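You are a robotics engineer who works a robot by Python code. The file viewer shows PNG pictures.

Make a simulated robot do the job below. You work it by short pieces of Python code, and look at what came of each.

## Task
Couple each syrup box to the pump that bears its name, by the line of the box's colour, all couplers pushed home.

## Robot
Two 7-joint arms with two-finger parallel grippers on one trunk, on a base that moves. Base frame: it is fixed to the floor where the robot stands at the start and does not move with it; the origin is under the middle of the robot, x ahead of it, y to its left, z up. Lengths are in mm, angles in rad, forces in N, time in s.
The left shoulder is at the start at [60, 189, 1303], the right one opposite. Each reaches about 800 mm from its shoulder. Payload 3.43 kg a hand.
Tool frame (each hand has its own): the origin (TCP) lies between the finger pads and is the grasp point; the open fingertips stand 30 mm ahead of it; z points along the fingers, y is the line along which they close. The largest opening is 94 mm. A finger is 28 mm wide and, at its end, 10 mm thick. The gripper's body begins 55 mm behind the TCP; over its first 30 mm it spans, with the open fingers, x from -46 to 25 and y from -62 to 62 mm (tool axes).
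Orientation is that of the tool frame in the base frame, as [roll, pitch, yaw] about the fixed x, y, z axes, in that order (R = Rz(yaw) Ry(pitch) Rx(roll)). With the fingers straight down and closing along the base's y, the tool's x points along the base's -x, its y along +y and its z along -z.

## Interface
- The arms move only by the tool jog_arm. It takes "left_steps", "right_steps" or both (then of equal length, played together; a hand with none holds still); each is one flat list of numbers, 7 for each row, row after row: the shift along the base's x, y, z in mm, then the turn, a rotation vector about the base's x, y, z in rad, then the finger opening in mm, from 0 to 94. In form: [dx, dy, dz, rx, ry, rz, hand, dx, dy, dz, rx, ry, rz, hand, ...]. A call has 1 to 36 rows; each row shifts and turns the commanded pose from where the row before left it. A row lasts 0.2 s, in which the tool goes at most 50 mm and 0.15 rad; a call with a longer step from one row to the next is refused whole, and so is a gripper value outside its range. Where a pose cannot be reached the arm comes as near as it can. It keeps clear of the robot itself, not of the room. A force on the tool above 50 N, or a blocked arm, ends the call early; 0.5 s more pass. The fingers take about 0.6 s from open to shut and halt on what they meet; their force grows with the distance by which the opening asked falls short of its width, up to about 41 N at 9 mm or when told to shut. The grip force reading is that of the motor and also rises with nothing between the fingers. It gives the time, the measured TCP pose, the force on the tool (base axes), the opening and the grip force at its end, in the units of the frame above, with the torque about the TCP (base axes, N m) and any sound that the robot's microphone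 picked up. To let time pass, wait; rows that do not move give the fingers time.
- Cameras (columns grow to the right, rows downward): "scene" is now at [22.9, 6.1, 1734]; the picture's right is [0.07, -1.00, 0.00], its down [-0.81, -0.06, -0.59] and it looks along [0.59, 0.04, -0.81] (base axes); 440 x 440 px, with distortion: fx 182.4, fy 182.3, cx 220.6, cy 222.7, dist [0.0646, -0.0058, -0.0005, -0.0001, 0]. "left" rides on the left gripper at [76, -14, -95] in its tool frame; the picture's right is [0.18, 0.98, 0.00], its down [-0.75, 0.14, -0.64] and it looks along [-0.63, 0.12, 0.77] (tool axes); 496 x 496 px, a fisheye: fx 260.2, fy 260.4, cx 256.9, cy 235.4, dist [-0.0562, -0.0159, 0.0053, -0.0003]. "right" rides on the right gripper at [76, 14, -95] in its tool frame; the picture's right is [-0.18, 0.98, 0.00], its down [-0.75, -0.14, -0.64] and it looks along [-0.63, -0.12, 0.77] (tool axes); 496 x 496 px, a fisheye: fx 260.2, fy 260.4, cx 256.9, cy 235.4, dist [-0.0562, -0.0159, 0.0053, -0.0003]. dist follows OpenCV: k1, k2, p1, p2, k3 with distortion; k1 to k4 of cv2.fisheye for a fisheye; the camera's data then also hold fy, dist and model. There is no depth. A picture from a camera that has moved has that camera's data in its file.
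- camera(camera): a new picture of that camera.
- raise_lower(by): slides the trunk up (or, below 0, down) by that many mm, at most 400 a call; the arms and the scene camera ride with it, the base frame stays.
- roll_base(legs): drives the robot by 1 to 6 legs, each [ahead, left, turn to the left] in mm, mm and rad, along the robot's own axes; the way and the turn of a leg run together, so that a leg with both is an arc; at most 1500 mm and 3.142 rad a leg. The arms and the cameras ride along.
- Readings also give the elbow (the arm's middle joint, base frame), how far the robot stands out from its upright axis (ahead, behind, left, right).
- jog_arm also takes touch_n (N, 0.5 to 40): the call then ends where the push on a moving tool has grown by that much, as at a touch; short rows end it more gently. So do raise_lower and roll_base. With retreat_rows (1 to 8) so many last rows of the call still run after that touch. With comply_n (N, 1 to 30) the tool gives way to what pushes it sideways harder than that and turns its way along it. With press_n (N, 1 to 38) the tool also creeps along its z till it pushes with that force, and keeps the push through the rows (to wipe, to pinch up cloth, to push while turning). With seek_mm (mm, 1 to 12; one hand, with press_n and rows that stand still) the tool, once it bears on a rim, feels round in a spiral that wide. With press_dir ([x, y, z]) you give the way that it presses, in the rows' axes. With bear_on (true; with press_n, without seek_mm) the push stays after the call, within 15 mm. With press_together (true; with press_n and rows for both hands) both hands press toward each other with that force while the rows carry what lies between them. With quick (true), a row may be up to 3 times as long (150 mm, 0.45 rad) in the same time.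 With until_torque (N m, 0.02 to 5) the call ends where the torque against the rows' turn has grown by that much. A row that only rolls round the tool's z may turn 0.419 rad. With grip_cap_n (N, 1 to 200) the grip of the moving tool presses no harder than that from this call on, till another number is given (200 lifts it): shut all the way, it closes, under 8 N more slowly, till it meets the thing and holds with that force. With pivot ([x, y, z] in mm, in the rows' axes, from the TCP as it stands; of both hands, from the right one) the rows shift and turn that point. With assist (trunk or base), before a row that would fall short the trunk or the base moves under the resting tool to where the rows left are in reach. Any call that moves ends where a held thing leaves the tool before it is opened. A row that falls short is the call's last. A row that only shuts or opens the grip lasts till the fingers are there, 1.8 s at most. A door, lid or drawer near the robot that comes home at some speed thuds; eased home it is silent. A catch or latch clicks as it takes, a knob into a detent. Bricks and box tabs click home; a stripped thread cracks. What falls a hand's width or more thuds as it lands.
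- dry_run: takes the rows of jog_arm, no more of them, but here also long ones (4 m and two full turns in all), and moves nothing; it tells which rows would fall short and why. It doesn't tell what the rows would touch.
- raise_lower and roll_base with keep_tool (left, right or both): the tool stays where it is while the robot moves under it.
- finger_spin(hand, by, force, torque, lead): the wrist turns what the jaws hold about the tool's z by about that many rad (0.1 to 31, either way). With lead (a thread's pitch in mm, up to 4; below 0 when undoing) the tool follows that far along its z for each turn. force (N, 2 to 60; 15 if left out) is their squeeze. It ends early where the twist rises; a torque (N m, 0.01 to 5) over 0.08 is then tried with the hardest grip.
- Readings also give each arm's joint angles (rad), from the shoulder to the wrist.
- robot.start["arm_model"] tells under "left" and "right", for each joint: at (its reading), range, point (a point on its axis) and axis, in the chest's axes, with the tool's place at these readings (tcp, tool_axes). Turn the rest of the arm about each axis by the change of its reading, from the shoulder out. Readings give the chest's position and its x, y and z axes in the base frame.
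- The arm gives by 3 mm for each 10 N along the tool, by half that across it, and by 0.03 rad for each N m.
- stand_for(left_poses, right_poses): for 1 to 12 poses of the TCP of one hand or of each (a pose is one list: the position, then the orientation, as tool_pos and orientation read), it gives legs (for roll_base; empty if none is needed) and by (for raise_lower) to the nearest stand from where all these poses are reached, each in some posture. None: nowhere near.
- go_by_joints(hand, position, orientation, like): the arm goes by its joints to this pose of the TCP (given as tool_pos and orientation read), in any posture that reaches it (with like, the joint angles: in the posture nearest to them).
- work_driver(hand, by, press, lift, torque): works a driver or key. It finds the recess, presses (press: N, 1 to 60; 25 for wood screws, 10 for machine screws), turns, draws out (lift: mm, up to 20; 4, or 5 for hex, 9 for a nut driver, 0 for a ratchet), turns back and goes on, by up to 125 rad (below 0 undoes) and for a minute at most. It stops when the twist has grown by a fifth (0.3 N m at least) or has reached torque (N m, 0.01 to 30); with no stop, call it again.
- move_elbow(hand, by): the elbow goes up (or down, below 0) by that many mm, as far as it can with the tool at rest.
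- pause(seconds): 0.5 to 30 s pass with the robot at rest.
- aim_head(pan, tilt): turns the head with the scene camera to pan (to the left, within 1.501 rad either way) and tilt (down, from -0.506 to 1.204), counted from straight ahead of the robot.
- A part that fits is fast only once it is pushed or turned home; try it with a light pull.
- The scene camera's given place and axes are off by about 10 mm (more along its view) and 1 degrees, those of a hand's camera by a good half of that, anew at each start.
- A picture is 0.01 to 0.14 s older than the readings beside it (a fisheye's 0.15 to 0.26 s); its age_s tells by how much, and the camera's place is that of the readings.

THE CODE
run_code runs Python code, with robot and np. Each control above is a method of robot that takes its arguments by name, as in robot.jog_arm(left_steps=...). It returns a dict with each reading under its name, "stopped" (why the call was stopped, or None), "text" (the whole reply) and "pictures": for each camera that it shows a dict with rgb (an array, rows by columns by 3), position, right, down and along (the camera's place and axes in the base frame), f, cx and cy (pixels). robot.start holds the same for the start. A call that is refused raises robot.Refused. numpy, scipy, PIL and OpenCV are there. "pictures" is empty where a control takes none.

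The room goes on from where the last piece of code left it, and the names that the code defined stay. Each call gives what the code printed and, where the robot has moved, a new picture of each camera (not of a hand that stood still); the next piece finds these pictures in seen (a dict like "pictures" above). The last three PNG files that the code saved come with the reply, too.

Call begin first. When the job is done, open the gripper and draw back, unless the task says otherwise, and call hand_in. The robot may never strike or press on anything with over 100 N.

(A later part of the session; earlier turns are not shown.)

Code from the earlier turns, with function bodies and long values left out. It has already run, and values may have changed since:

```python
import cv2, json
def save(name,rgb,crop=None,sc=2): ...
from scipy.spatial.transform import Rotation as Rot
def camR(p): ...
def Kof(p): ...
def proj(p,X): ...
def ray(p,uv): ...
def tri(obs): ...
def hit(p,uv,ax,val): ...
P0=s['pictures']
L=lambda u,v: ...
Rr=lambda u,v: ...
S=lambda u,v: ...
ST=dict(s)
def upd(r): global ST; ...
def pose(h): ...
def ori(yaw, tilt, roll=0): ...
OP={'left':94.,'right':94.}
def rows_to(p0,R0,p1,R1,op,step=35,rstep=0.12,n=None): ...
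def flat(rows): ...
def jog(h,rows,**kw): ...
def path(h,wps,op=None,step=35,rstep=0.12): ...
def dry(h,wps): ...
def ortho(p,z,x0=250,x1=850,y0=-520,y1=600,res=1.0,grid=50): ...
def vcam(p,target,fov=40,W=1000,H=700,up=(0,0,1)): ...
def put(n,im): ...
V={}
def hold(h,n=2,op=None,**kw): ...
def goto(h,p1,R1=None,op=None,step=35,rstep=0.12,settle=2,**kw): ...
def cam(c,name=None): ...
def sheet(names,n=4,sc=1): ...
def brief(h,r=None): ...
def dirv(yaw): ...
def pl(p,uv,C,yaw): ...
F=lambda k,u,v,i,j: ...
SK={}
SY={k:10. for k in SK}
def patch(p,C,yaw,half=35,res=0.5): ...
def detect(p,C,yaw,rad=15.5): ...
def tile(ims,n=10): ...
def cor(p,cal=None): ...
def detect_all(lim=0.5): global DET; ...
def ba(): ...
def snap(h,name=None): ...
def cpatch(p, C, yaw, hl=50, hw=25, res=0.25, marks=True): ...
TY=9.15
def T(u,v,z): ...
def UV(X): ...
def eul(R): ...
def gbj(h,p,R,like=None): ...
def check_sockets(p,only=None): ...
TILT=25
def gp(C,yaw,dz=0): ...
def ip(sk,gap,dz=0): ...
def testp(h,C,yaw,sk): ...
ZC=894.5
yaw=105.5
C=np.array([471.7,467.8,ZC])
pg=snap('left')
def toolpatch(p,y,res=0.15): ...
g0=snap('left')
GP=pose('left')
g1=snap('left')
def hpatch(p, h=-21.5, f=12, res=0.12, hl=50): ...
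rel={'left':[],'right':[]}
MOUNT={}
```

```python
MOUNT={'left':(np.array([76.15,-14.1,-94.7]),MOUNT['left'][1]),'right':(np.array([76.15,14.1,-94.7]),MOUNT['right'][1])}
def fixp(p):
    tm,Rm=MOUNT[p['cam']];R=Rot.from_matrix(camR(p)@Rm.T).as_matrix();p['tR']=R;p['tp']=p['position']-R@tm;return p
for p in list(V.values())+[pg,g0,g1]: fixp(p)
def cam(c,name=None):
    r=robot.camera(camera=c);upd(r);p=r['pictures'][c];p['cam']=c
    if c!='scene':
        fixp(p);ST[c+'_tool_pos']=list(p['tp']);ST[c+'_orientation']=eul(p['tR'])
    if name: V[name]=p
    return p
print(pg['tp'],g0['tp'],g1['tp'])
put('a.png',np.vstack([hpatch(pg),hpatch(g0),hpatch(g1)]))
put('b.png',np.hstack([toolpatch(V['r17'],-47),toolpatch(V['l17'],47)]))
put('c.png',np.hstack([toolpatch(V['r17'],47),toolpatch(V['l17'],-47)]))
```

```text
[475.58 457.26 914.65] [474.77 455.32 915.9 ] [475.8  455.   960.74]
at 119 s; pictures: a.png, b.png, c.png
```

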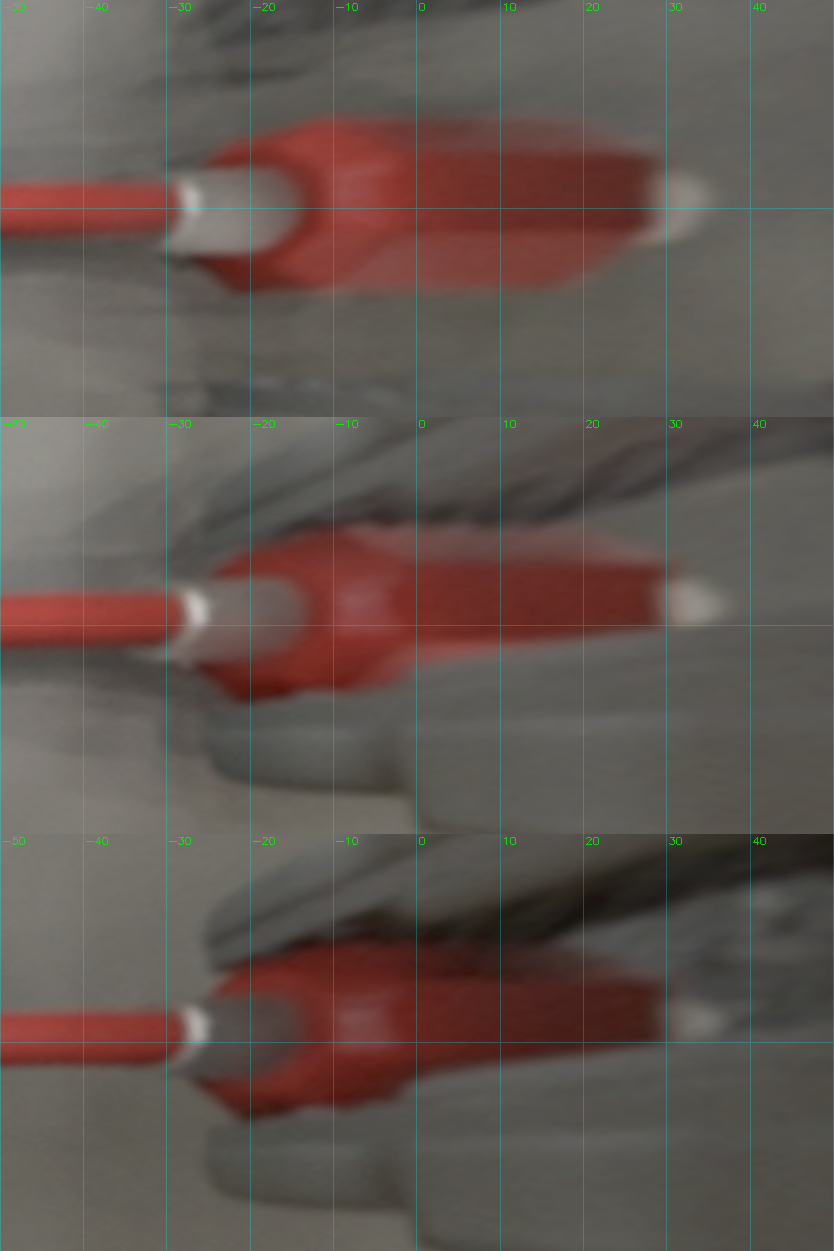

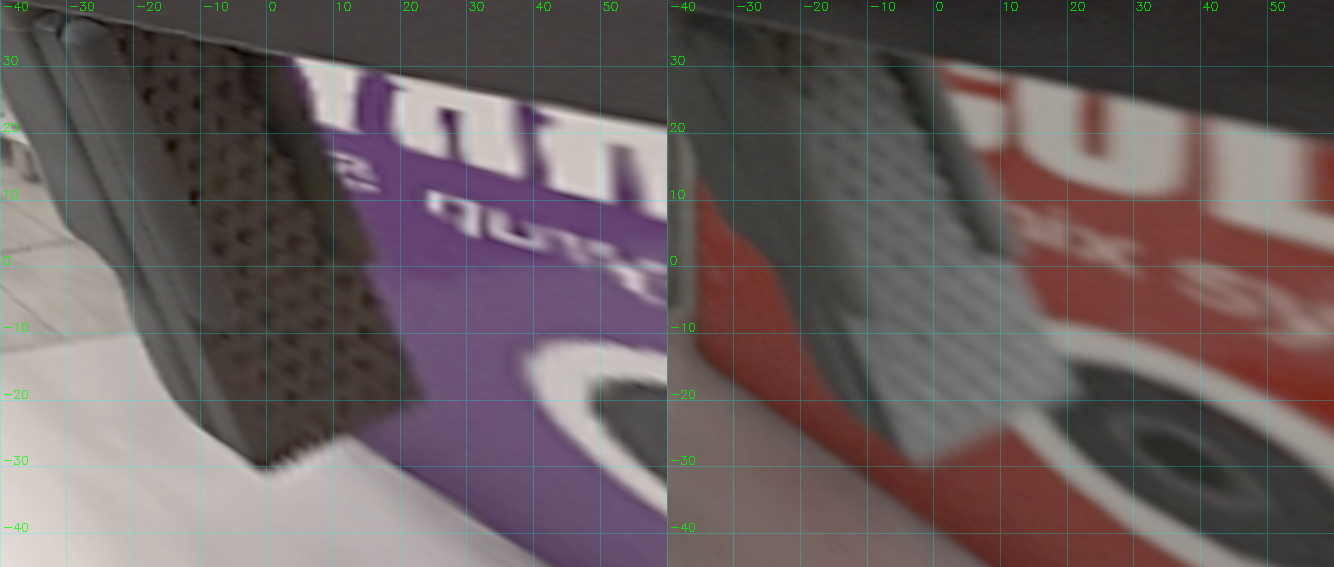

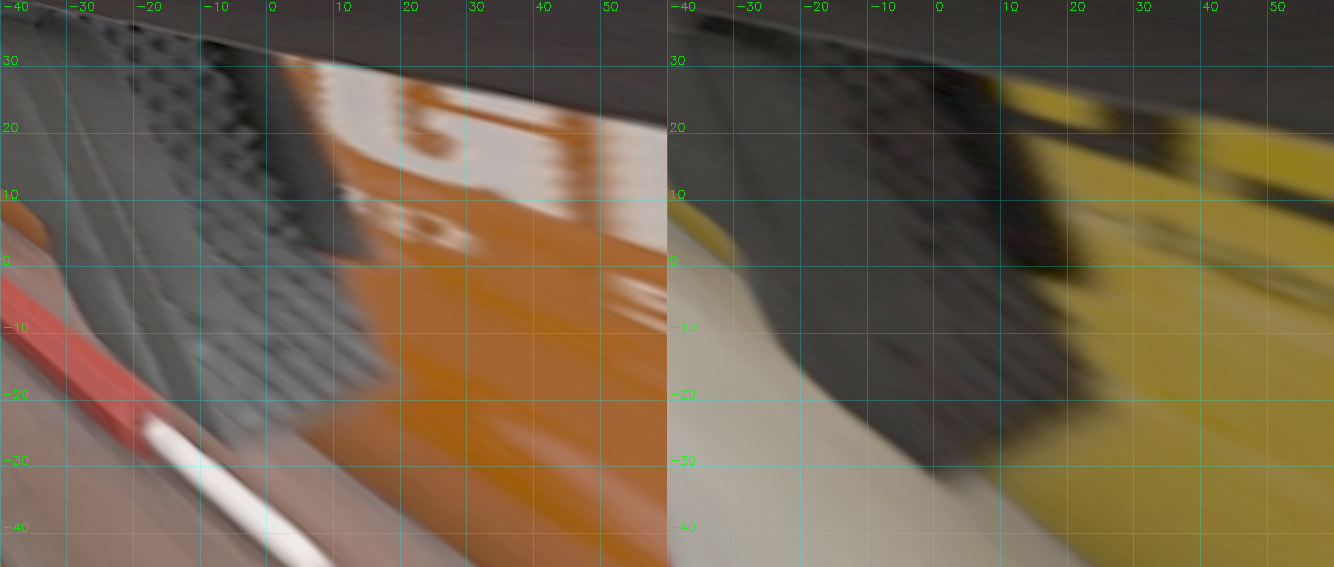

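```python
TIP={'left':np.array([46,2.3,-22.2]),'right':np.array([45,0,-22.])}
def ipose(h,sk,gap):
    y=SY[sk];t=TIP[h]
    return SK[sk]-(t[0]+gap)*dirv(y)-t[1]*dirv(y+90)-np.array([0,0,t[2]]),ori(y,TILT)
def tippos(h):
    p,R=pose(h);return p+(R@ori(0,TILT).T)@TIP[h]
def tiperr(h,sk):
    d=tippos(h)-SK[sk];y=SY[sk];return np.array([d@dirv(y),d@dirv(y+90),d[2]])
P1,R1=ipose('left','Bcola',20)
rows=path('left',[(T(560,395,962),ori(55,TILT)),(P1,R1)],step=15,rstep=0.09)
jog('left',rows+[[0]*7]*2)
p=snap('left');print(tiperr('left','Bcola'));check_sockets(p,['Bcola'])
put('a.png',hpatch(p));put('b.png',vcam(cor(p),SK['Bcola'],40)['rgb'])
```

```text
left t 123.4 p [551.9 491.7 957. ] yaw 10.2 tilt 25.1 roll -0.2 F [-0.7, 0.5, -0.2] op 19.0 g 41.0 stop None
[-18.35  -0.98  -0.84]
at 124 s; pictures: scene, left, a.png, b.png
```

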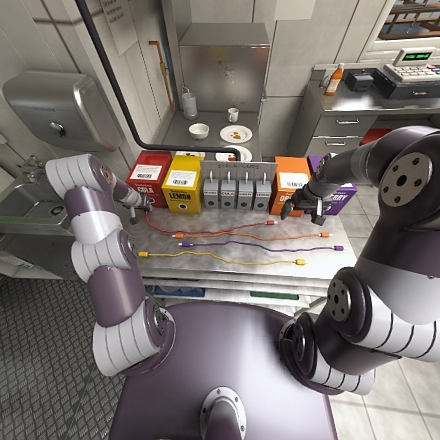

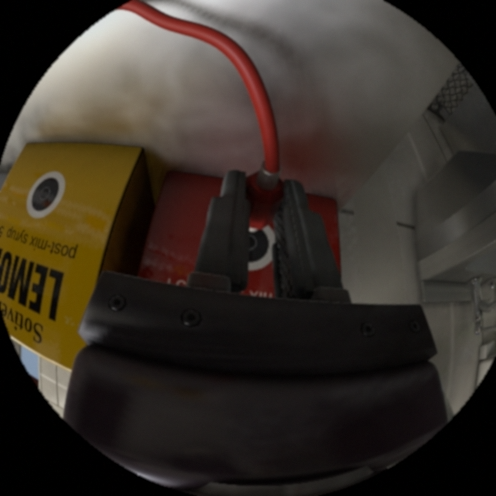

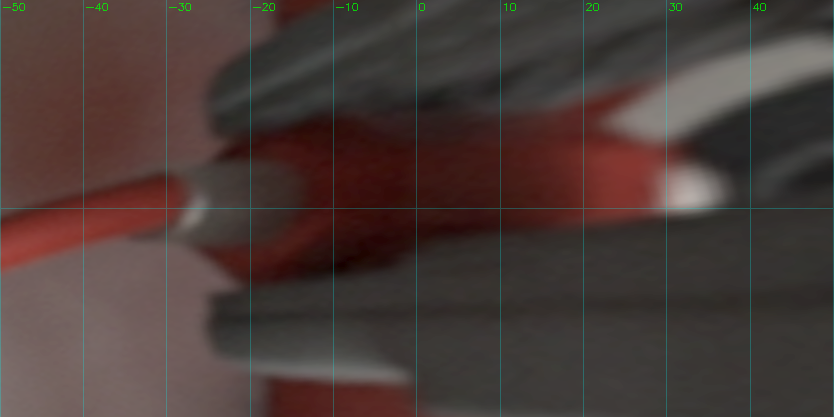

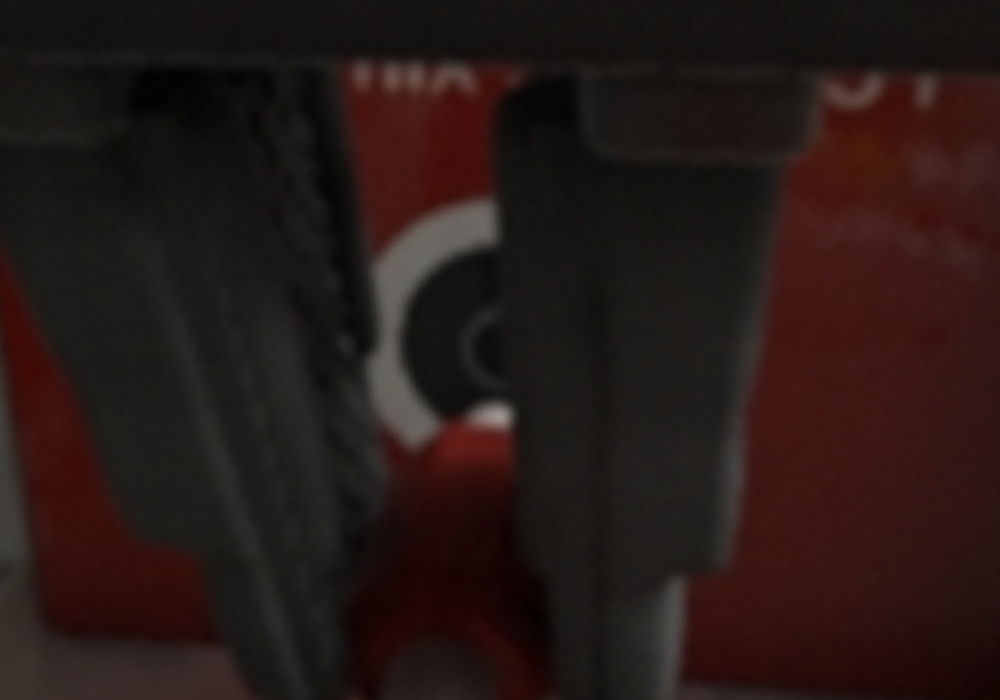

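```python
def overlay(p,sk,h=None,fov=25,W=800,H=600,gamma=0.7):
    q=vcam(cor(p),SK[sk],fov,W,H);im=np.clip(255*(q['rgb']/255.)**gamma,0,255).astype(np.uint8);y=SY[sk]
    an=np.linspace(0,2*np.pi,40,endpoint=False)
    def ring(c,e1,e2,r,col):
        for u,v in proj(q,c+r*(np.cos(an)[:,None]*e1+np.sin(an)[:,None]*e2)): cv2.circle(im,(int(round(u)),int(round(v))),1,col,-1)
    for r in (5,15,21): ring(SK[sk],dirv(y+90),np.array([0,0,1.]),r,(0,255,0))
    if h:
        pp,R=pose(h);R=R@ori(0,TILT).T;t=tippos(h)
        ring(t,R[:,1],R[:,2],3.5,(0,255,255));ring(t-2*R[:,0],R[:,1],R[:,2],4.6,(0,255,255));ring(t-16*R[:,0],R[:,1],R[:,2],10.4,(255,0,255));ring(t-50*R[:,0],R[:,1],R[:,2],7,(255,0,255));ring(t-62*R[:,0],R[:,1],R[:,2],4,(255,255,0))
    return im
P1,R1=ipose('left','Bcola',6)
goto('left',P1,R1,step=8)
p=snap('left');print(tiperr('left','Bcola'))
put('a.png',overlay(p,'Bcola','left',35))
wp=[(T(520,50,1100),ori(60,35)),(T(560,230,1010),ori(70,42))]
dry('right',wp)
```

```text
left t 125.0 p [565.8 494.6 958.6] yaw 9.9 tilt 25.0 roll -0.2 F [-0.7, 0.2, 0.0] op 19.0 g 40.6 stop None
[-7.06  0.15  0.7 ]
every row is in reach
at 126 s; pictures: scene, left, a.png
```

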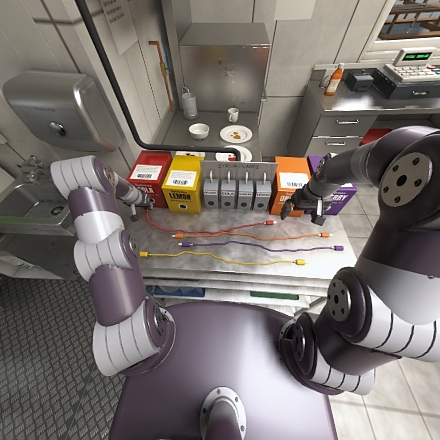

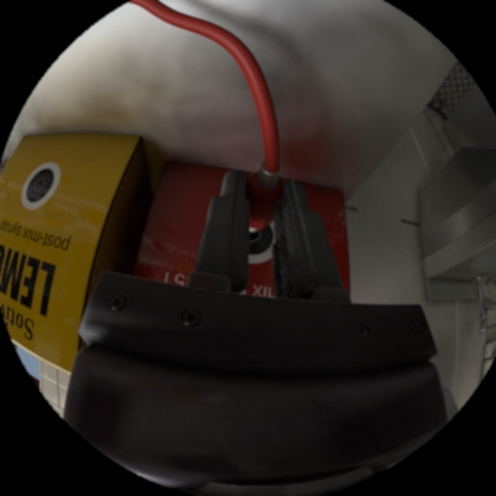

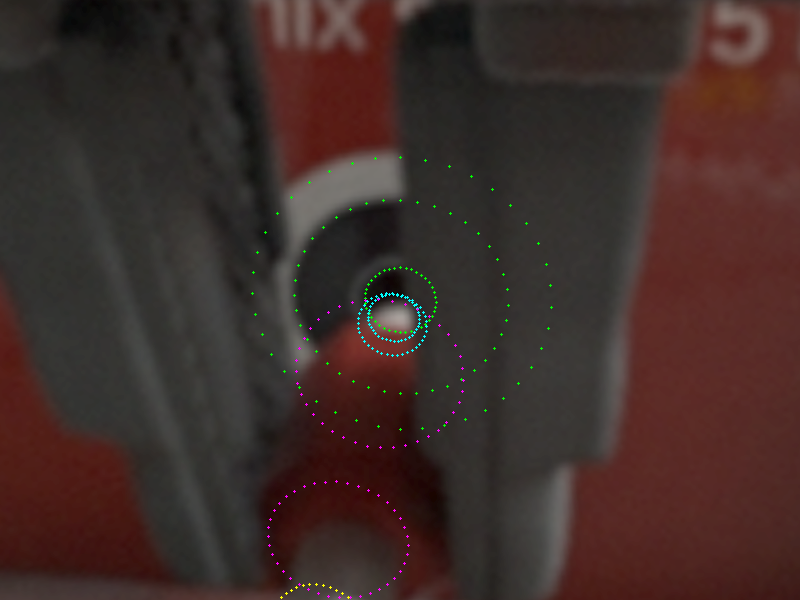

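```python
rows=path('right',wp)
jog('right',rows+[[0]*6+[94]]*2)
q=snap('right');p=snap('left')
print(tiperr('left','Bcola'))
def sidepatch(p,sk,res=0.12):
    y=SY[sk];a=np.arange(-90,30,res);b=np.arange(35,-30,-res)
    X=SK[sk]+a[None,:,None]*dirv(y)+b[:,None,None]*np.array([0,0,1.])
    uv=proj(cor(p),X).astype(np.float32);im=cv2.remap(p['rgb'],uv[...,0],uv[...,1],cv2.INTER_CUBIC)
    im=np.clip(255*(im/255.)**0.7,0,255).astype(np.uint8);ov=im.copy()
    for t in range(-90,30,10):
        u=int((t+90)/res);cv2.line(ov,(u,0),(u,im.shape[0]),(0,255,255),1);cv2.putText(im,str(t),(u+2,10),0,0.4,(0,255,0),1)
    for t in range(-30,35,10):
        u=int((35-t)/res);cv2.line(ov,(0,u),(im.shape[1],u),(0,255,255),1);cv2.putText(im,str(t),(2,u-2),0,0.4,(0,255,0),1)
    return cv2.addWeighted(im,0.8,ov,0.2,0)
put('a.png',overlay(q,'Bcola','left',25));put('b.png',sidepatch(q,'Bcola'))
```

```text
right t 129.3 p [ 515.6  314.5 1009.7] yaw 69.6 tilt 42.0 roll -0.2 F [0.1, 0.2, -0.2] op 94.0 g 0.0 stop None
[-6.98  0.62  0.48]
at 131 s; pictures: scene, right, a.png, b.png
```

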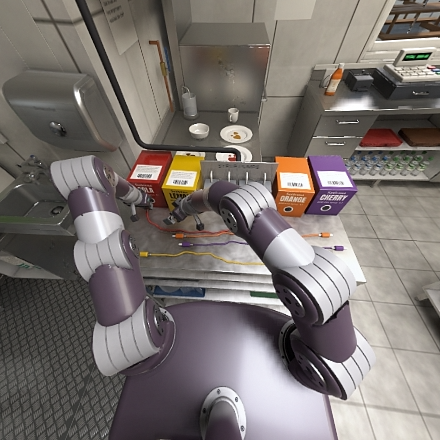

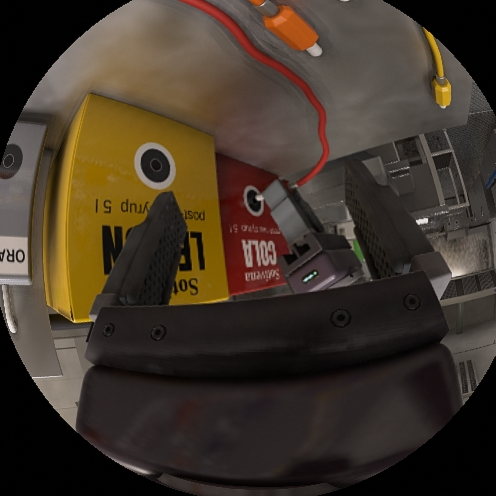

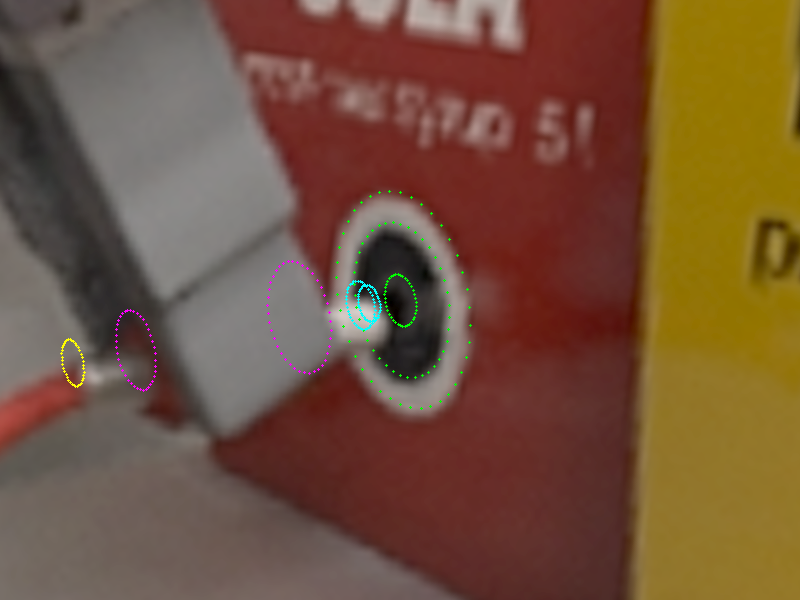

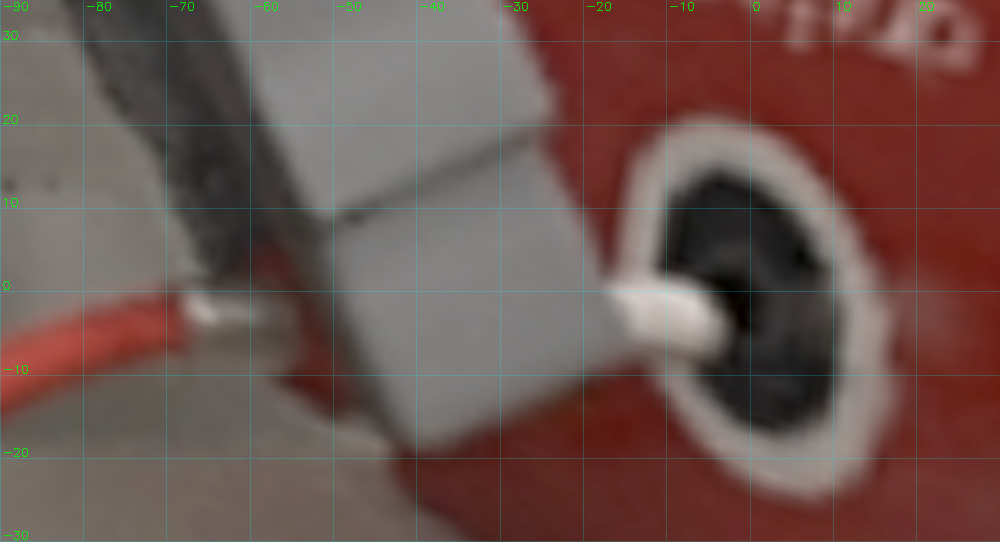

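```python
TIP['left']=np.array([47.5,2.3,-24.4])
def align(h,sk,gap,tol=0.6,n=4):
    for i in range(n):
        P1,R1=ipose(h,sk,gap)
        goto(h,P1,R1,step=10);p=snap(h);e=tiperr(h,sk);print('   err',e)
        if np.hypot(e[1],e[2])<tol: break
    return p
def fsock(h,sk):
    f=np.array(ST.get(h+'_mean force',ST[h+'_ft_force']));y=SY[sk];return np.array([f@dirv(y),f@dirv(y+90),f[2]])
def adv(h,sk,d,touch,step=1.5,**kw):
    n=int(np.ceil(abs(d)/step));v=dirv(SY[sk])*d/n
    r=jog(h,[[*v,0,0,0,OP[h]]]*n,touch_n=touch,**kw)
    upd(robot.pause(seconds=0.6));f=fsock(h,sk);p=cam(h);print('   tip',tiperr(h,sk),'F',f,'T',ST[h+'_torque'])
    return p
p=align('left','Bcola',4)
q=cam('right');put('a.png',sidepatch(q,'Bcola'))
p=adv('left','Bcola',12,6)
q=cam('right');put('b.png',sidepatch(q,'Bcola'));put('c.png',overlay(p,'Bcola','left',35))
```

```text
left t 132.3 p [566.  494.  959.7] yaw 9.7 tilt 25.0 roll -0.2 F [0.0, -0.3, 0.1] op 19.0 g 41.2 stop None
   err [-5.28 -1.55 -0.31]
left t 133.6 p [566.8 494.3 960. ] yaw 9.8 tilt 25.4 roll 0.2 F [0.4, 0.0, -0.9] op 19.0 g 41.0 stop None
   err [-4.03  0.3  -0.09]
left t 136.2 p [576.6 498.4 959.1] yaw 9.9 tilt 25.2 roll 0.2 F [-4.3, 0.0, 0.5] op 19.0 g 40.9 stop None
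   tip [5.45 0.67 0.43] F [-4.57  0.51  0.7 ] T [-0.01, 0.08, 0.06]
at 137 s; pictures: scene, left, a.png, b.png, c.png
```

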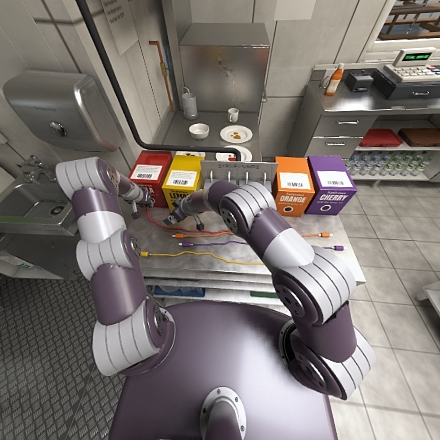

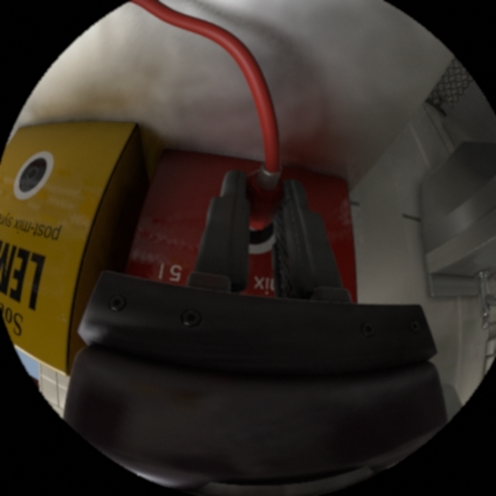

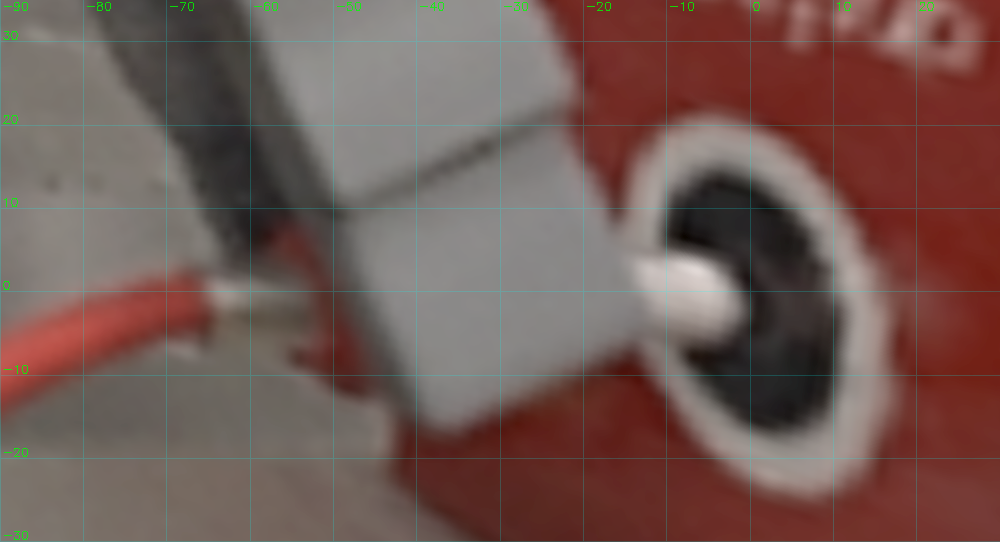

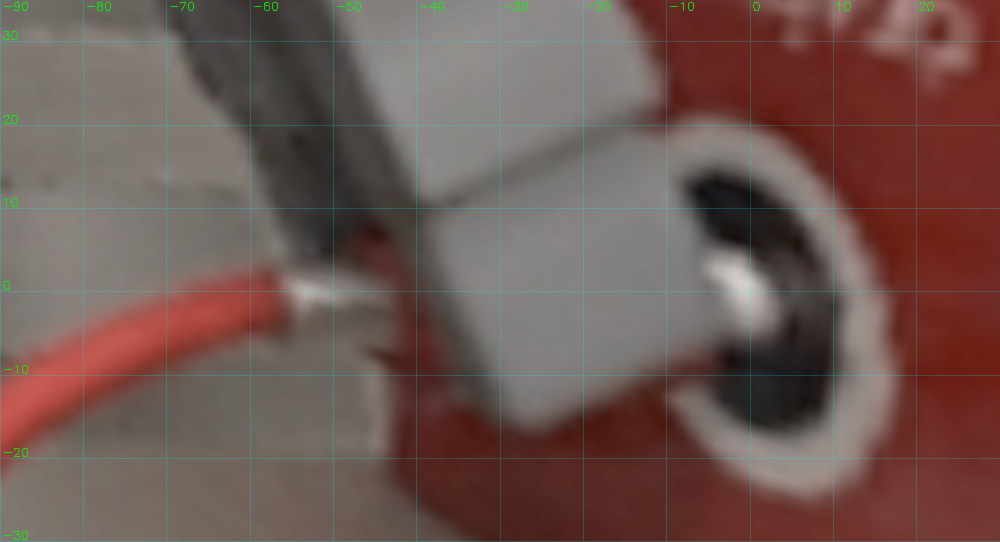

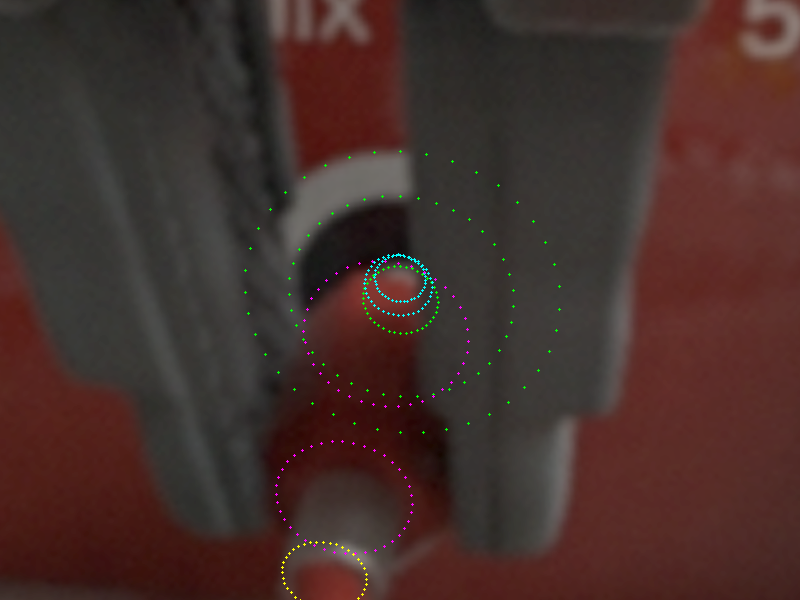

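```python
p=adv('left','Bcola',6,8,step=1)
p=adv('left','Bcola',6,8,step=1)
q=cam('right');put('b.png',sidepatch(q,'Bcola'));put('c.png',overlay(p,'Bcola','left',35))
```

```text
left t 138.3 p [580.7 498.6 958.8] yaw 10.1 tilt 25.2 roll 0.3 F [-8.3, 1.7, 0.8] op 19.0 g 41.4 stop None
   tip [11.64  0.97 -0.25] F [-7.23  2.36  1.91] T [0.06, 0.07, 0.14]
left t 140.4 p [586.5 500.2 958.9] yaw 10.0 tilt 24.9 roll 0.3 F [-10.1, -1.4, 1.2] op 19.0 g 40.9 stop None
    >> heard: snap
   tip [17.33  1.21 -0.12] F [-11.19   1.19   2.21] T [-0.04, 0.2, 0.08]
at 141 s; pictures: scene, left, b.png, c.png
```

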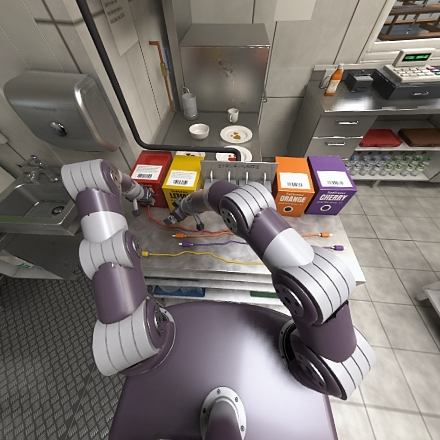

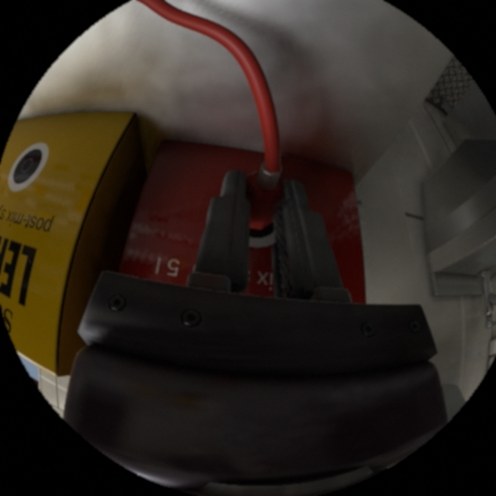

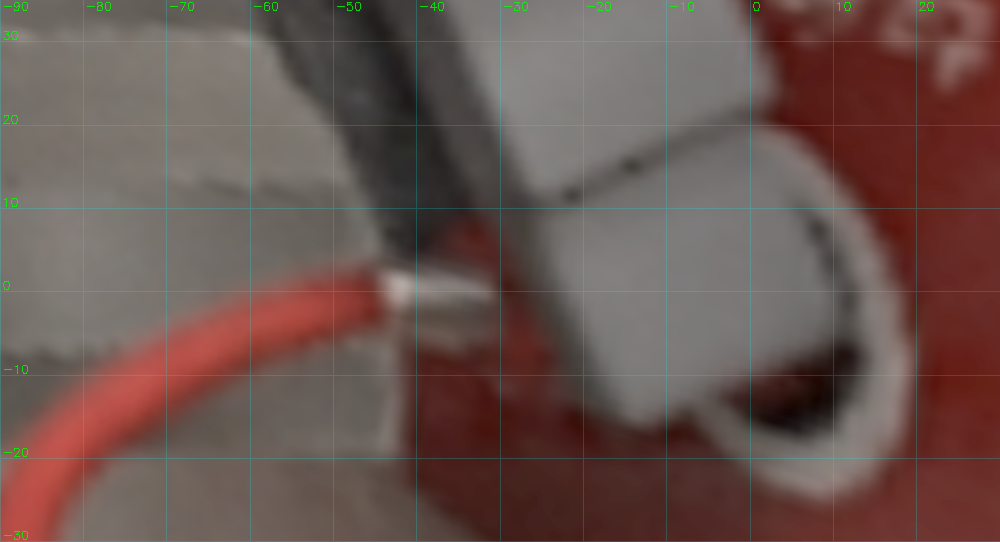

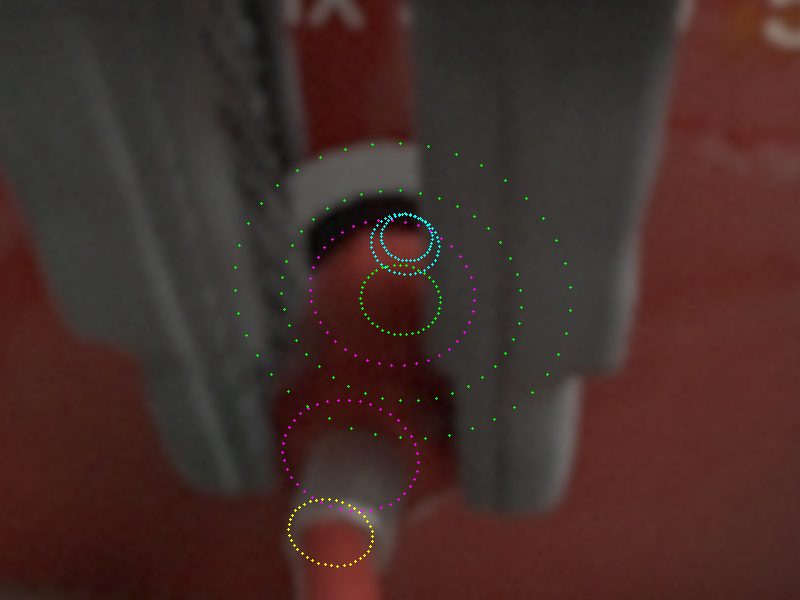

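```python
p=adv('left','Bcola',-2,20,step=1)
p=adv('left','Bcola',-1.2,20,step=0.6)
```

```text
left t 141.6 p [586.5 500.3 958.8] yaw 10.0 tilt 25.0 roll 0.2 F [-6.3, 0.0, 1.6] op 19.0 g 40.9 stop None
   tip [17.42  2.66 -0.83] F [-5.92  1.31  1.49] T [0.0, 0.15, 0.05]
left t 142.8 p [586.4 500.3 958.7] yaw 9.9 tilt 25.1 roll 0.2 F [-3.5, 1.2, 1.2] op 19.0 g 40.7 stop None
   tip [17.28  1.   -1.16] F [-3.19  1.58  1.09] T [0.01, 0.07, 0.03]
at 143 s; pictures: scene
```

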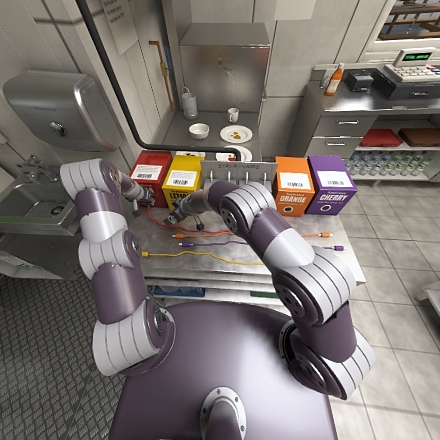

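```python
p=adv('left','Bcola',-3,20,step=0.75)
p=adv('left','Bcola',1.7,20,step=0.85)
def release(h,sk,op=44):
    jog(h,[[0]*6+[op]]*3)
    p0,R=pose(h);d=-R[:,2]*30
    jog(h,[[*(d/3),0,0,0,op]]*3+[[*(-dirv(SY[sk])*10+[0,0,10]),0,0,0,op]]*3+[[0]*6+[op]]*2)
release('left','Bcola')
q=snap('right');p=snap('left')
put('b.png',sidepatch(q,'Bcola'));put('c.png',overlay(p,'Bcola',None,35));check_sockets(q);
```

```text
left t 144.5 p [586.2 500.2 958.5] yaw 9.9 tilt 25.6 roll 0.2 F [4.1, 1.7, 0.3] op 19.0 g 40.8 stop None
   tip [16.83  1.03  0.07] F [ 3.11  0.4  -0.33] T [-0.01, -0.01, -0.01]
left t 145.6 p [586.3 500.1 958.5] yaw 10.0 tilt 25.6 roll 0.2 F [2.3, 2.5, -0.9] op 19.0 g 41.2 stop None
   tip [17.62  0.96  0.91] F [1.88 2.48 0.42] T [0.08, -0.06, 0.07]
left t 147.2 p [587.  497.9 959. ] yaw 10.1 tilt 25.4 roll 0.3 F [0.2, 0.6, -0.7] op 44.4 g 0.0 stop None
left t 149.0 p [ 544.3  493.1 1015.8] yaw 10.1 tilt 25.4 roll 0.3 F [-0.2, -0.7, -0.2] op 44.4 g 0.1 stop None
right Blemon offset uvz [-0.04 -1.3   0.28] e 0.13 r 15.1
at 150 s; pictures: scene, left, b.png, c.png
```

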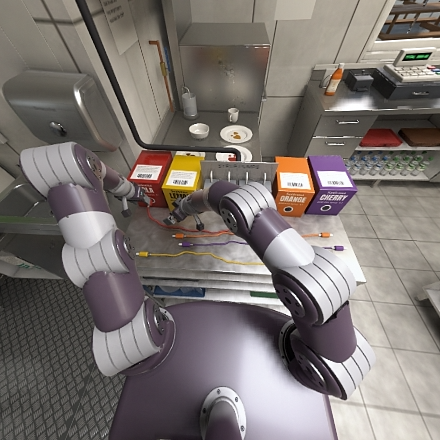

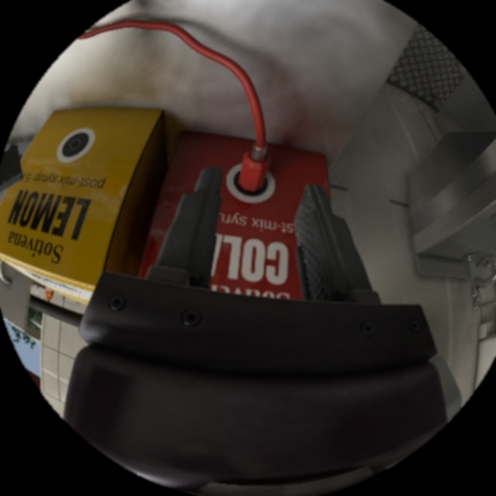

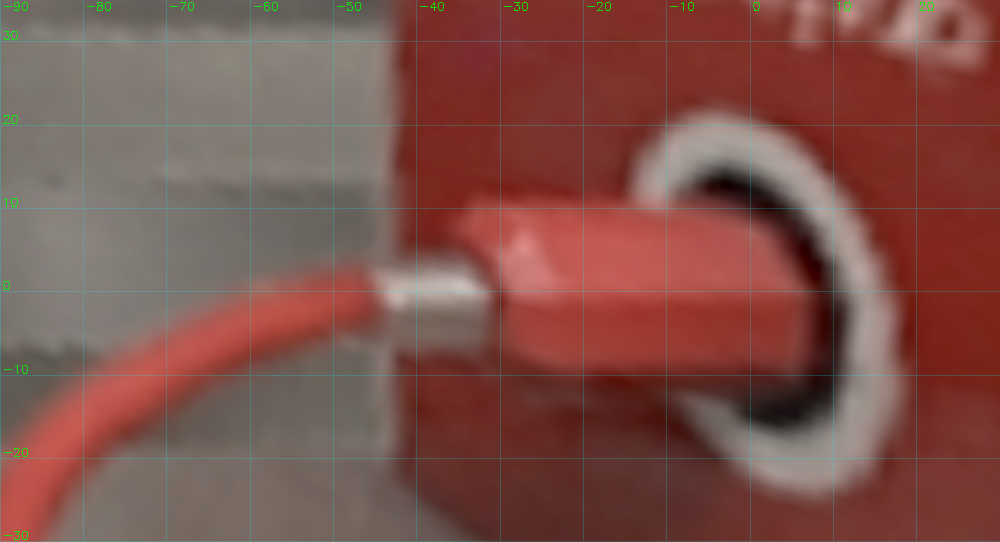

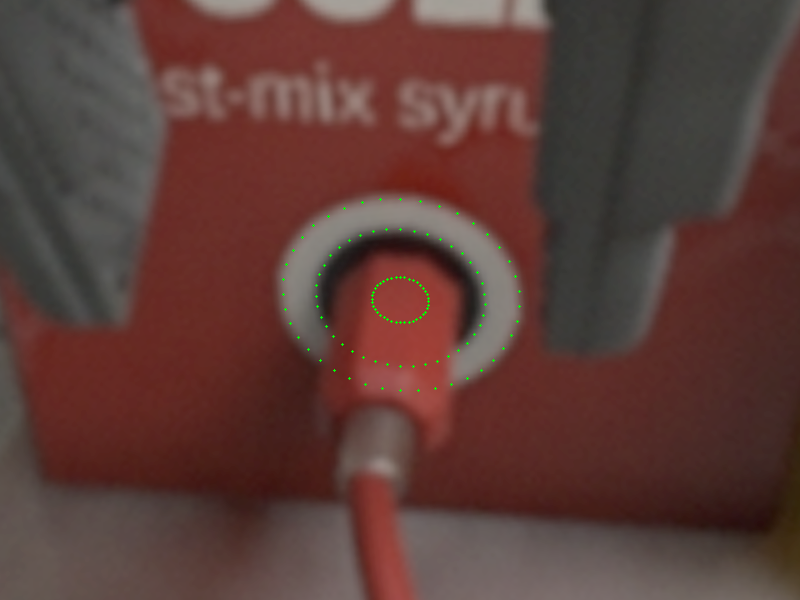

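```python
def tortho(p,z=894,u0=350,u1=720,v0=-540,v1=500,res=0.8):
    p=cor(p);us=np.arange(u1,u0,-res);vs=np.arange(v1,v0,-res)
    X=us[:,None,None]*dirv(TY)+vs[None,:,None]*dirv(TY+90)+np.array([0,0,z])
    uv=proj(p,X).astype(np.float32);im=cv2.remap(p['rgb'],uv[...,0],uv[...,1],cv2.INTER_CUBIC)
    im=np.clip(255*(im/255.)**0.8,0,255).astype(np.uint8);ov=im.copy()
    for x in range(int(np.ceil(u0/50))*50,int(u1),50):
        v=int(round((u1-x)/res));cv2.line(ov,(0,v),(im.shape[1],v),(0,255,255),1);cv2.putText(im,str(x),(2,v-2),0,0.4,(0,90,255),1)
    for y in range(int(np.ceil(v0/50))*50,int(v1),50):
        u=int(round((v1-y)/res));cv2.line(ov,(u,0),(u,im.shape[0]),(0,255,255),1);cv2.putText(im,str(y),(u+2,12),0,0.4,(0,90,255),1)
    return cv2.addWeighted(im,0.85,ov,0.15,0)
OP['right']=94;OP['left']=94
jog('right',path('right',[(T(520,50,1100),ori(50,35)),(T(570,-200,1100),ori(10,15))])+[[0]*6+[94]]*2)
goto('left',T(550,230,1100),ori(10,15))
q=snap('right');p=snap('left')
put('a.png',np.vstack([tortho(p),tortho(q)]))
```

```text
right t 153.7 p [ 592.8 -106.2 1100.8] yaw 10.0 tilt 15.1 roll 0.1 F [0.5, 0.3, 0.0] op 94.0 g 0.0 stop None
left t 155.5 p [ 504.5  313.  1099.4] yaw 10.1 tilt 15.2 roll -0.0 F [-0.5, -0.2, 0.3] op 94.2 g 0.1 stop None
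at 157 s; pictures: scene, right, left, a.png
```

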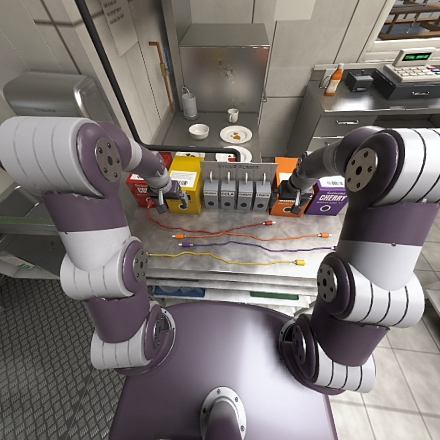

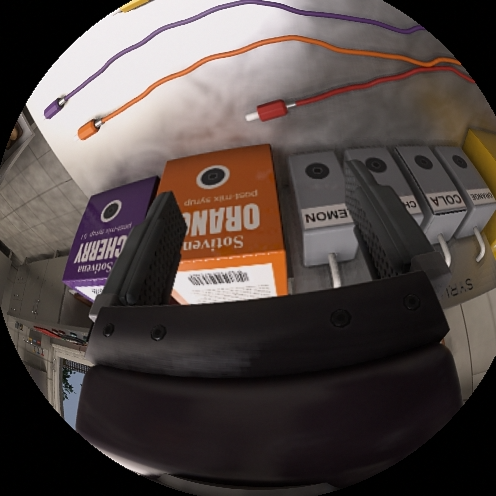

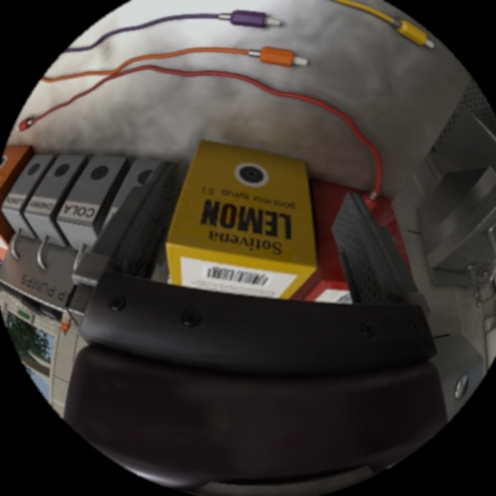

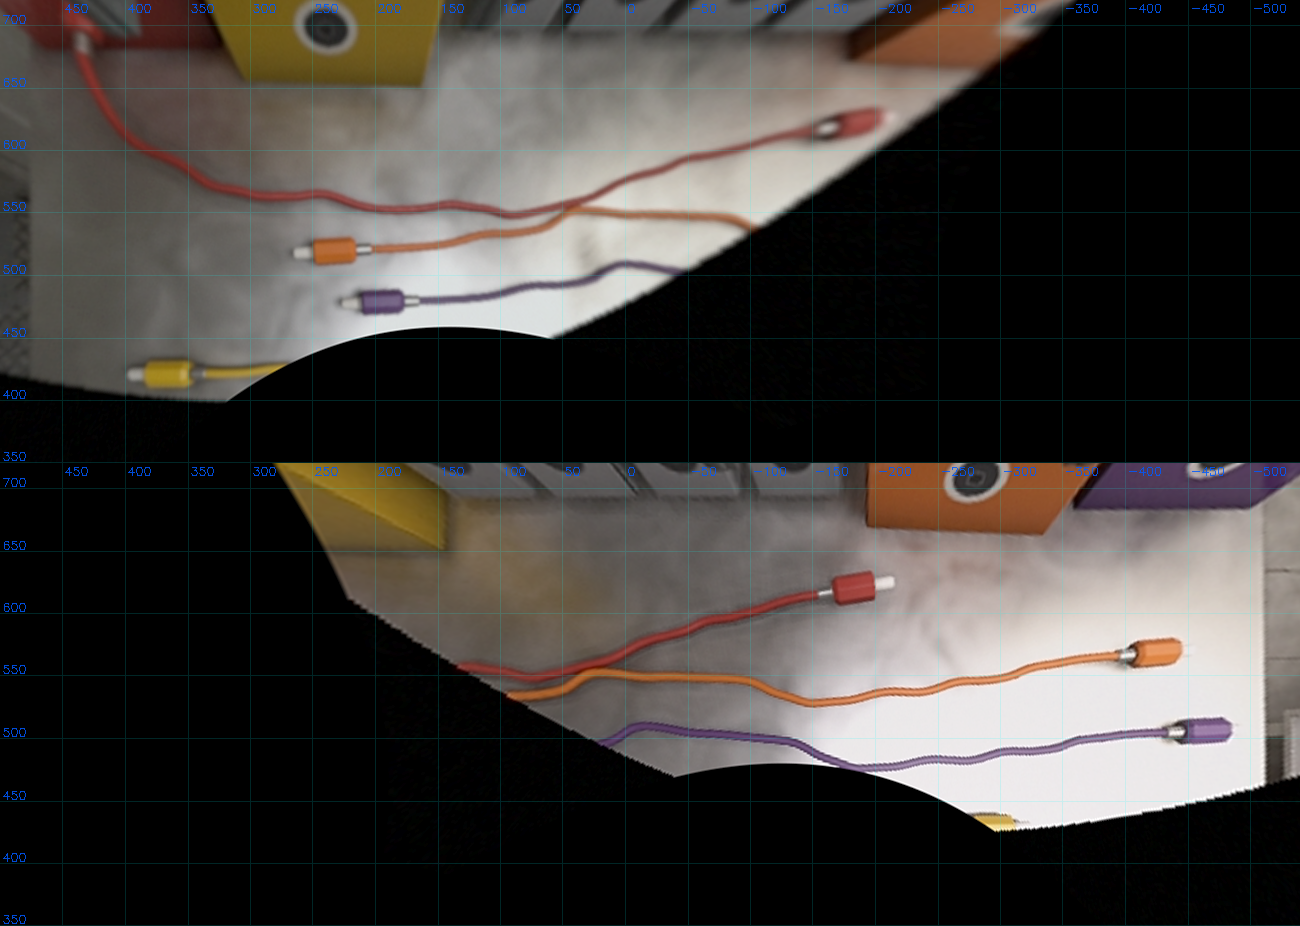

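```python
def toolhit(p,uv,ax,val):
    q=cor(p);o=p['tR'].T@(q['position']-p['tp']);r=p['tR'].T@ray(q,uv);return o+r*(val-o[ax])/r[ax]
for uv in [(85,357),(100,307),(449,333),(425,272),(77,430),(463,410),(90,367),(441,344)]:
    print(uv,toolhit(q,uv,0,25),toolhit(q,uv,0,20))
C=T(621,-182,ZC);yaw=-71
put('a.png',np.vstack([cpatch(cor(q),C,yaw,res=0.12)]))
sc=seen['scene']
save('b.png',P0['scene']['rgb'],(210,170,310,280),9)
```

```text
(85, 357) [ 25.   -43.91 -76.35] [ 20.   -49.88 -74.58]
(100, 307) [ 25.   -44.63 -58.3 ] [ 20.   -50.68 -54.67]
(449, 333) [ 25.    46.47 -77.17] [ 20.    49.83 -75.49]
(425, 272) [ 25.    46.92 -58.94] [ 20.    50.33 -55.38]
(77, 430) [  25.    -41.29 -100.13] [  20.    -46.99 -100.82]
(463, 410) [ 25.    45.24 -96.83] [ 20.    48.47 -97.19]
(90, 367) [ 25.   -40.59 -79.07] [ 20.   -46.23 -77.59]
(441, 344) [ 25.    43.4  -78.95] [ 20.    46.45 -77.46]
at 157 s; pictures: a.png, b.png
```

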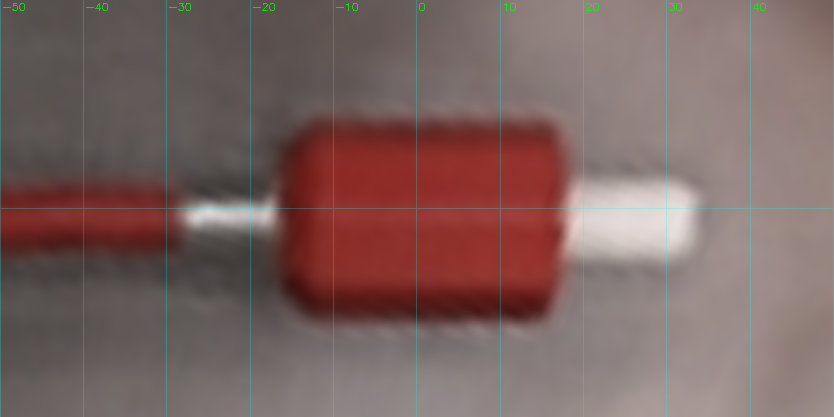

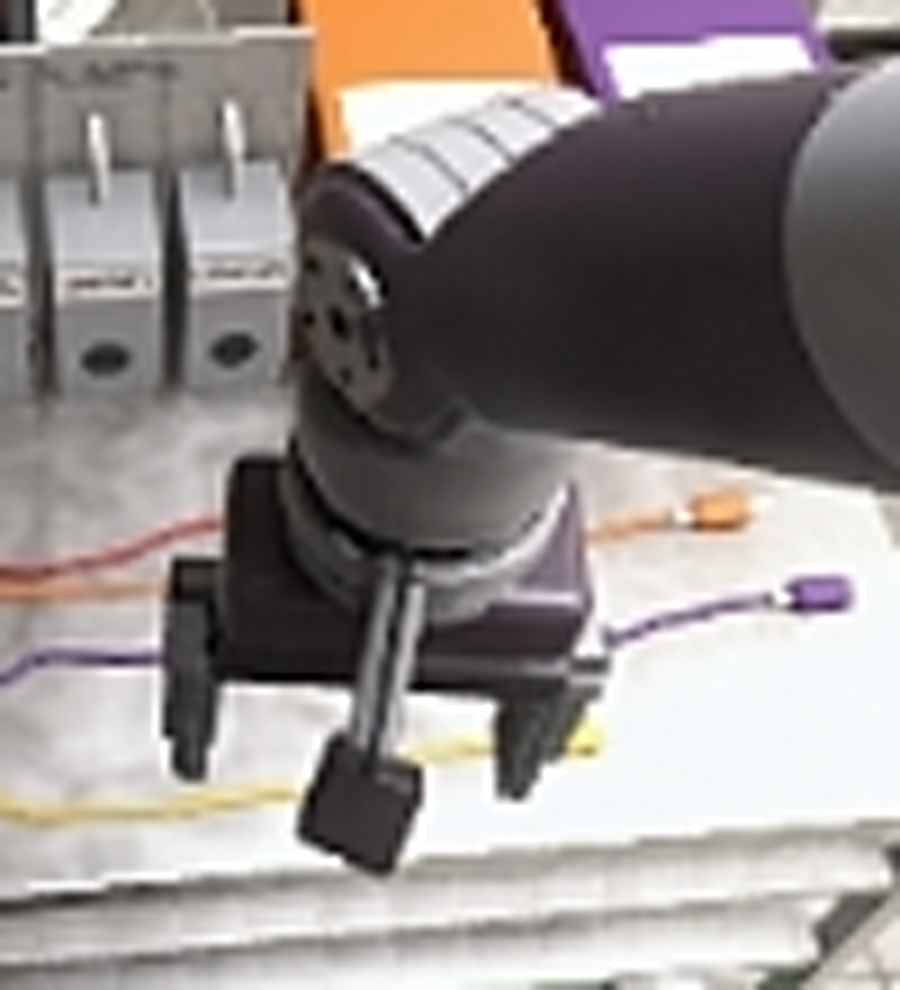

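```python
C=T(621,-182,ZC)+0.5*dirv(yaw)-1.2*dirv(yaw+90);yaw=-71
def gp(C,yaw,dz=0,lat=0): return np.array([C[0],C[1],915.5+dz])-12*dirv(yaw)-lat*dirv(yaw+90)
def hover(h,C,yaw,via=None,op=44,dz=35):
    R=ori(yaw,TILT);P=gp(C,yaw,dz)-dz*np.tan(np.radians(TILT))*dirv(yaw)*0.6
    wps=(via or [])+[(P+[0,0,60]-20*dirv(yaw),R),(P,R)]
    jog(h,path(h,wps,op=op,step=30)+[[0]*6+[op]]*2)
    p=snap(h);put('a.png',cpatch(cor(p),C,yaw,res=0.12));return p
p=hover('right',C,yaw,via=[(T(560,-130,1080),ori(-60,TILT))])
```

```text
right t 160.8 p [630.9 -59.7 949.6] yaw -71.0 tilt 25.3 roll -0.1 F [0.7, 0.0, 1.4] op 44.2 g 0.2 stop None
at 161 s; pictures: scene, right, a.png
```

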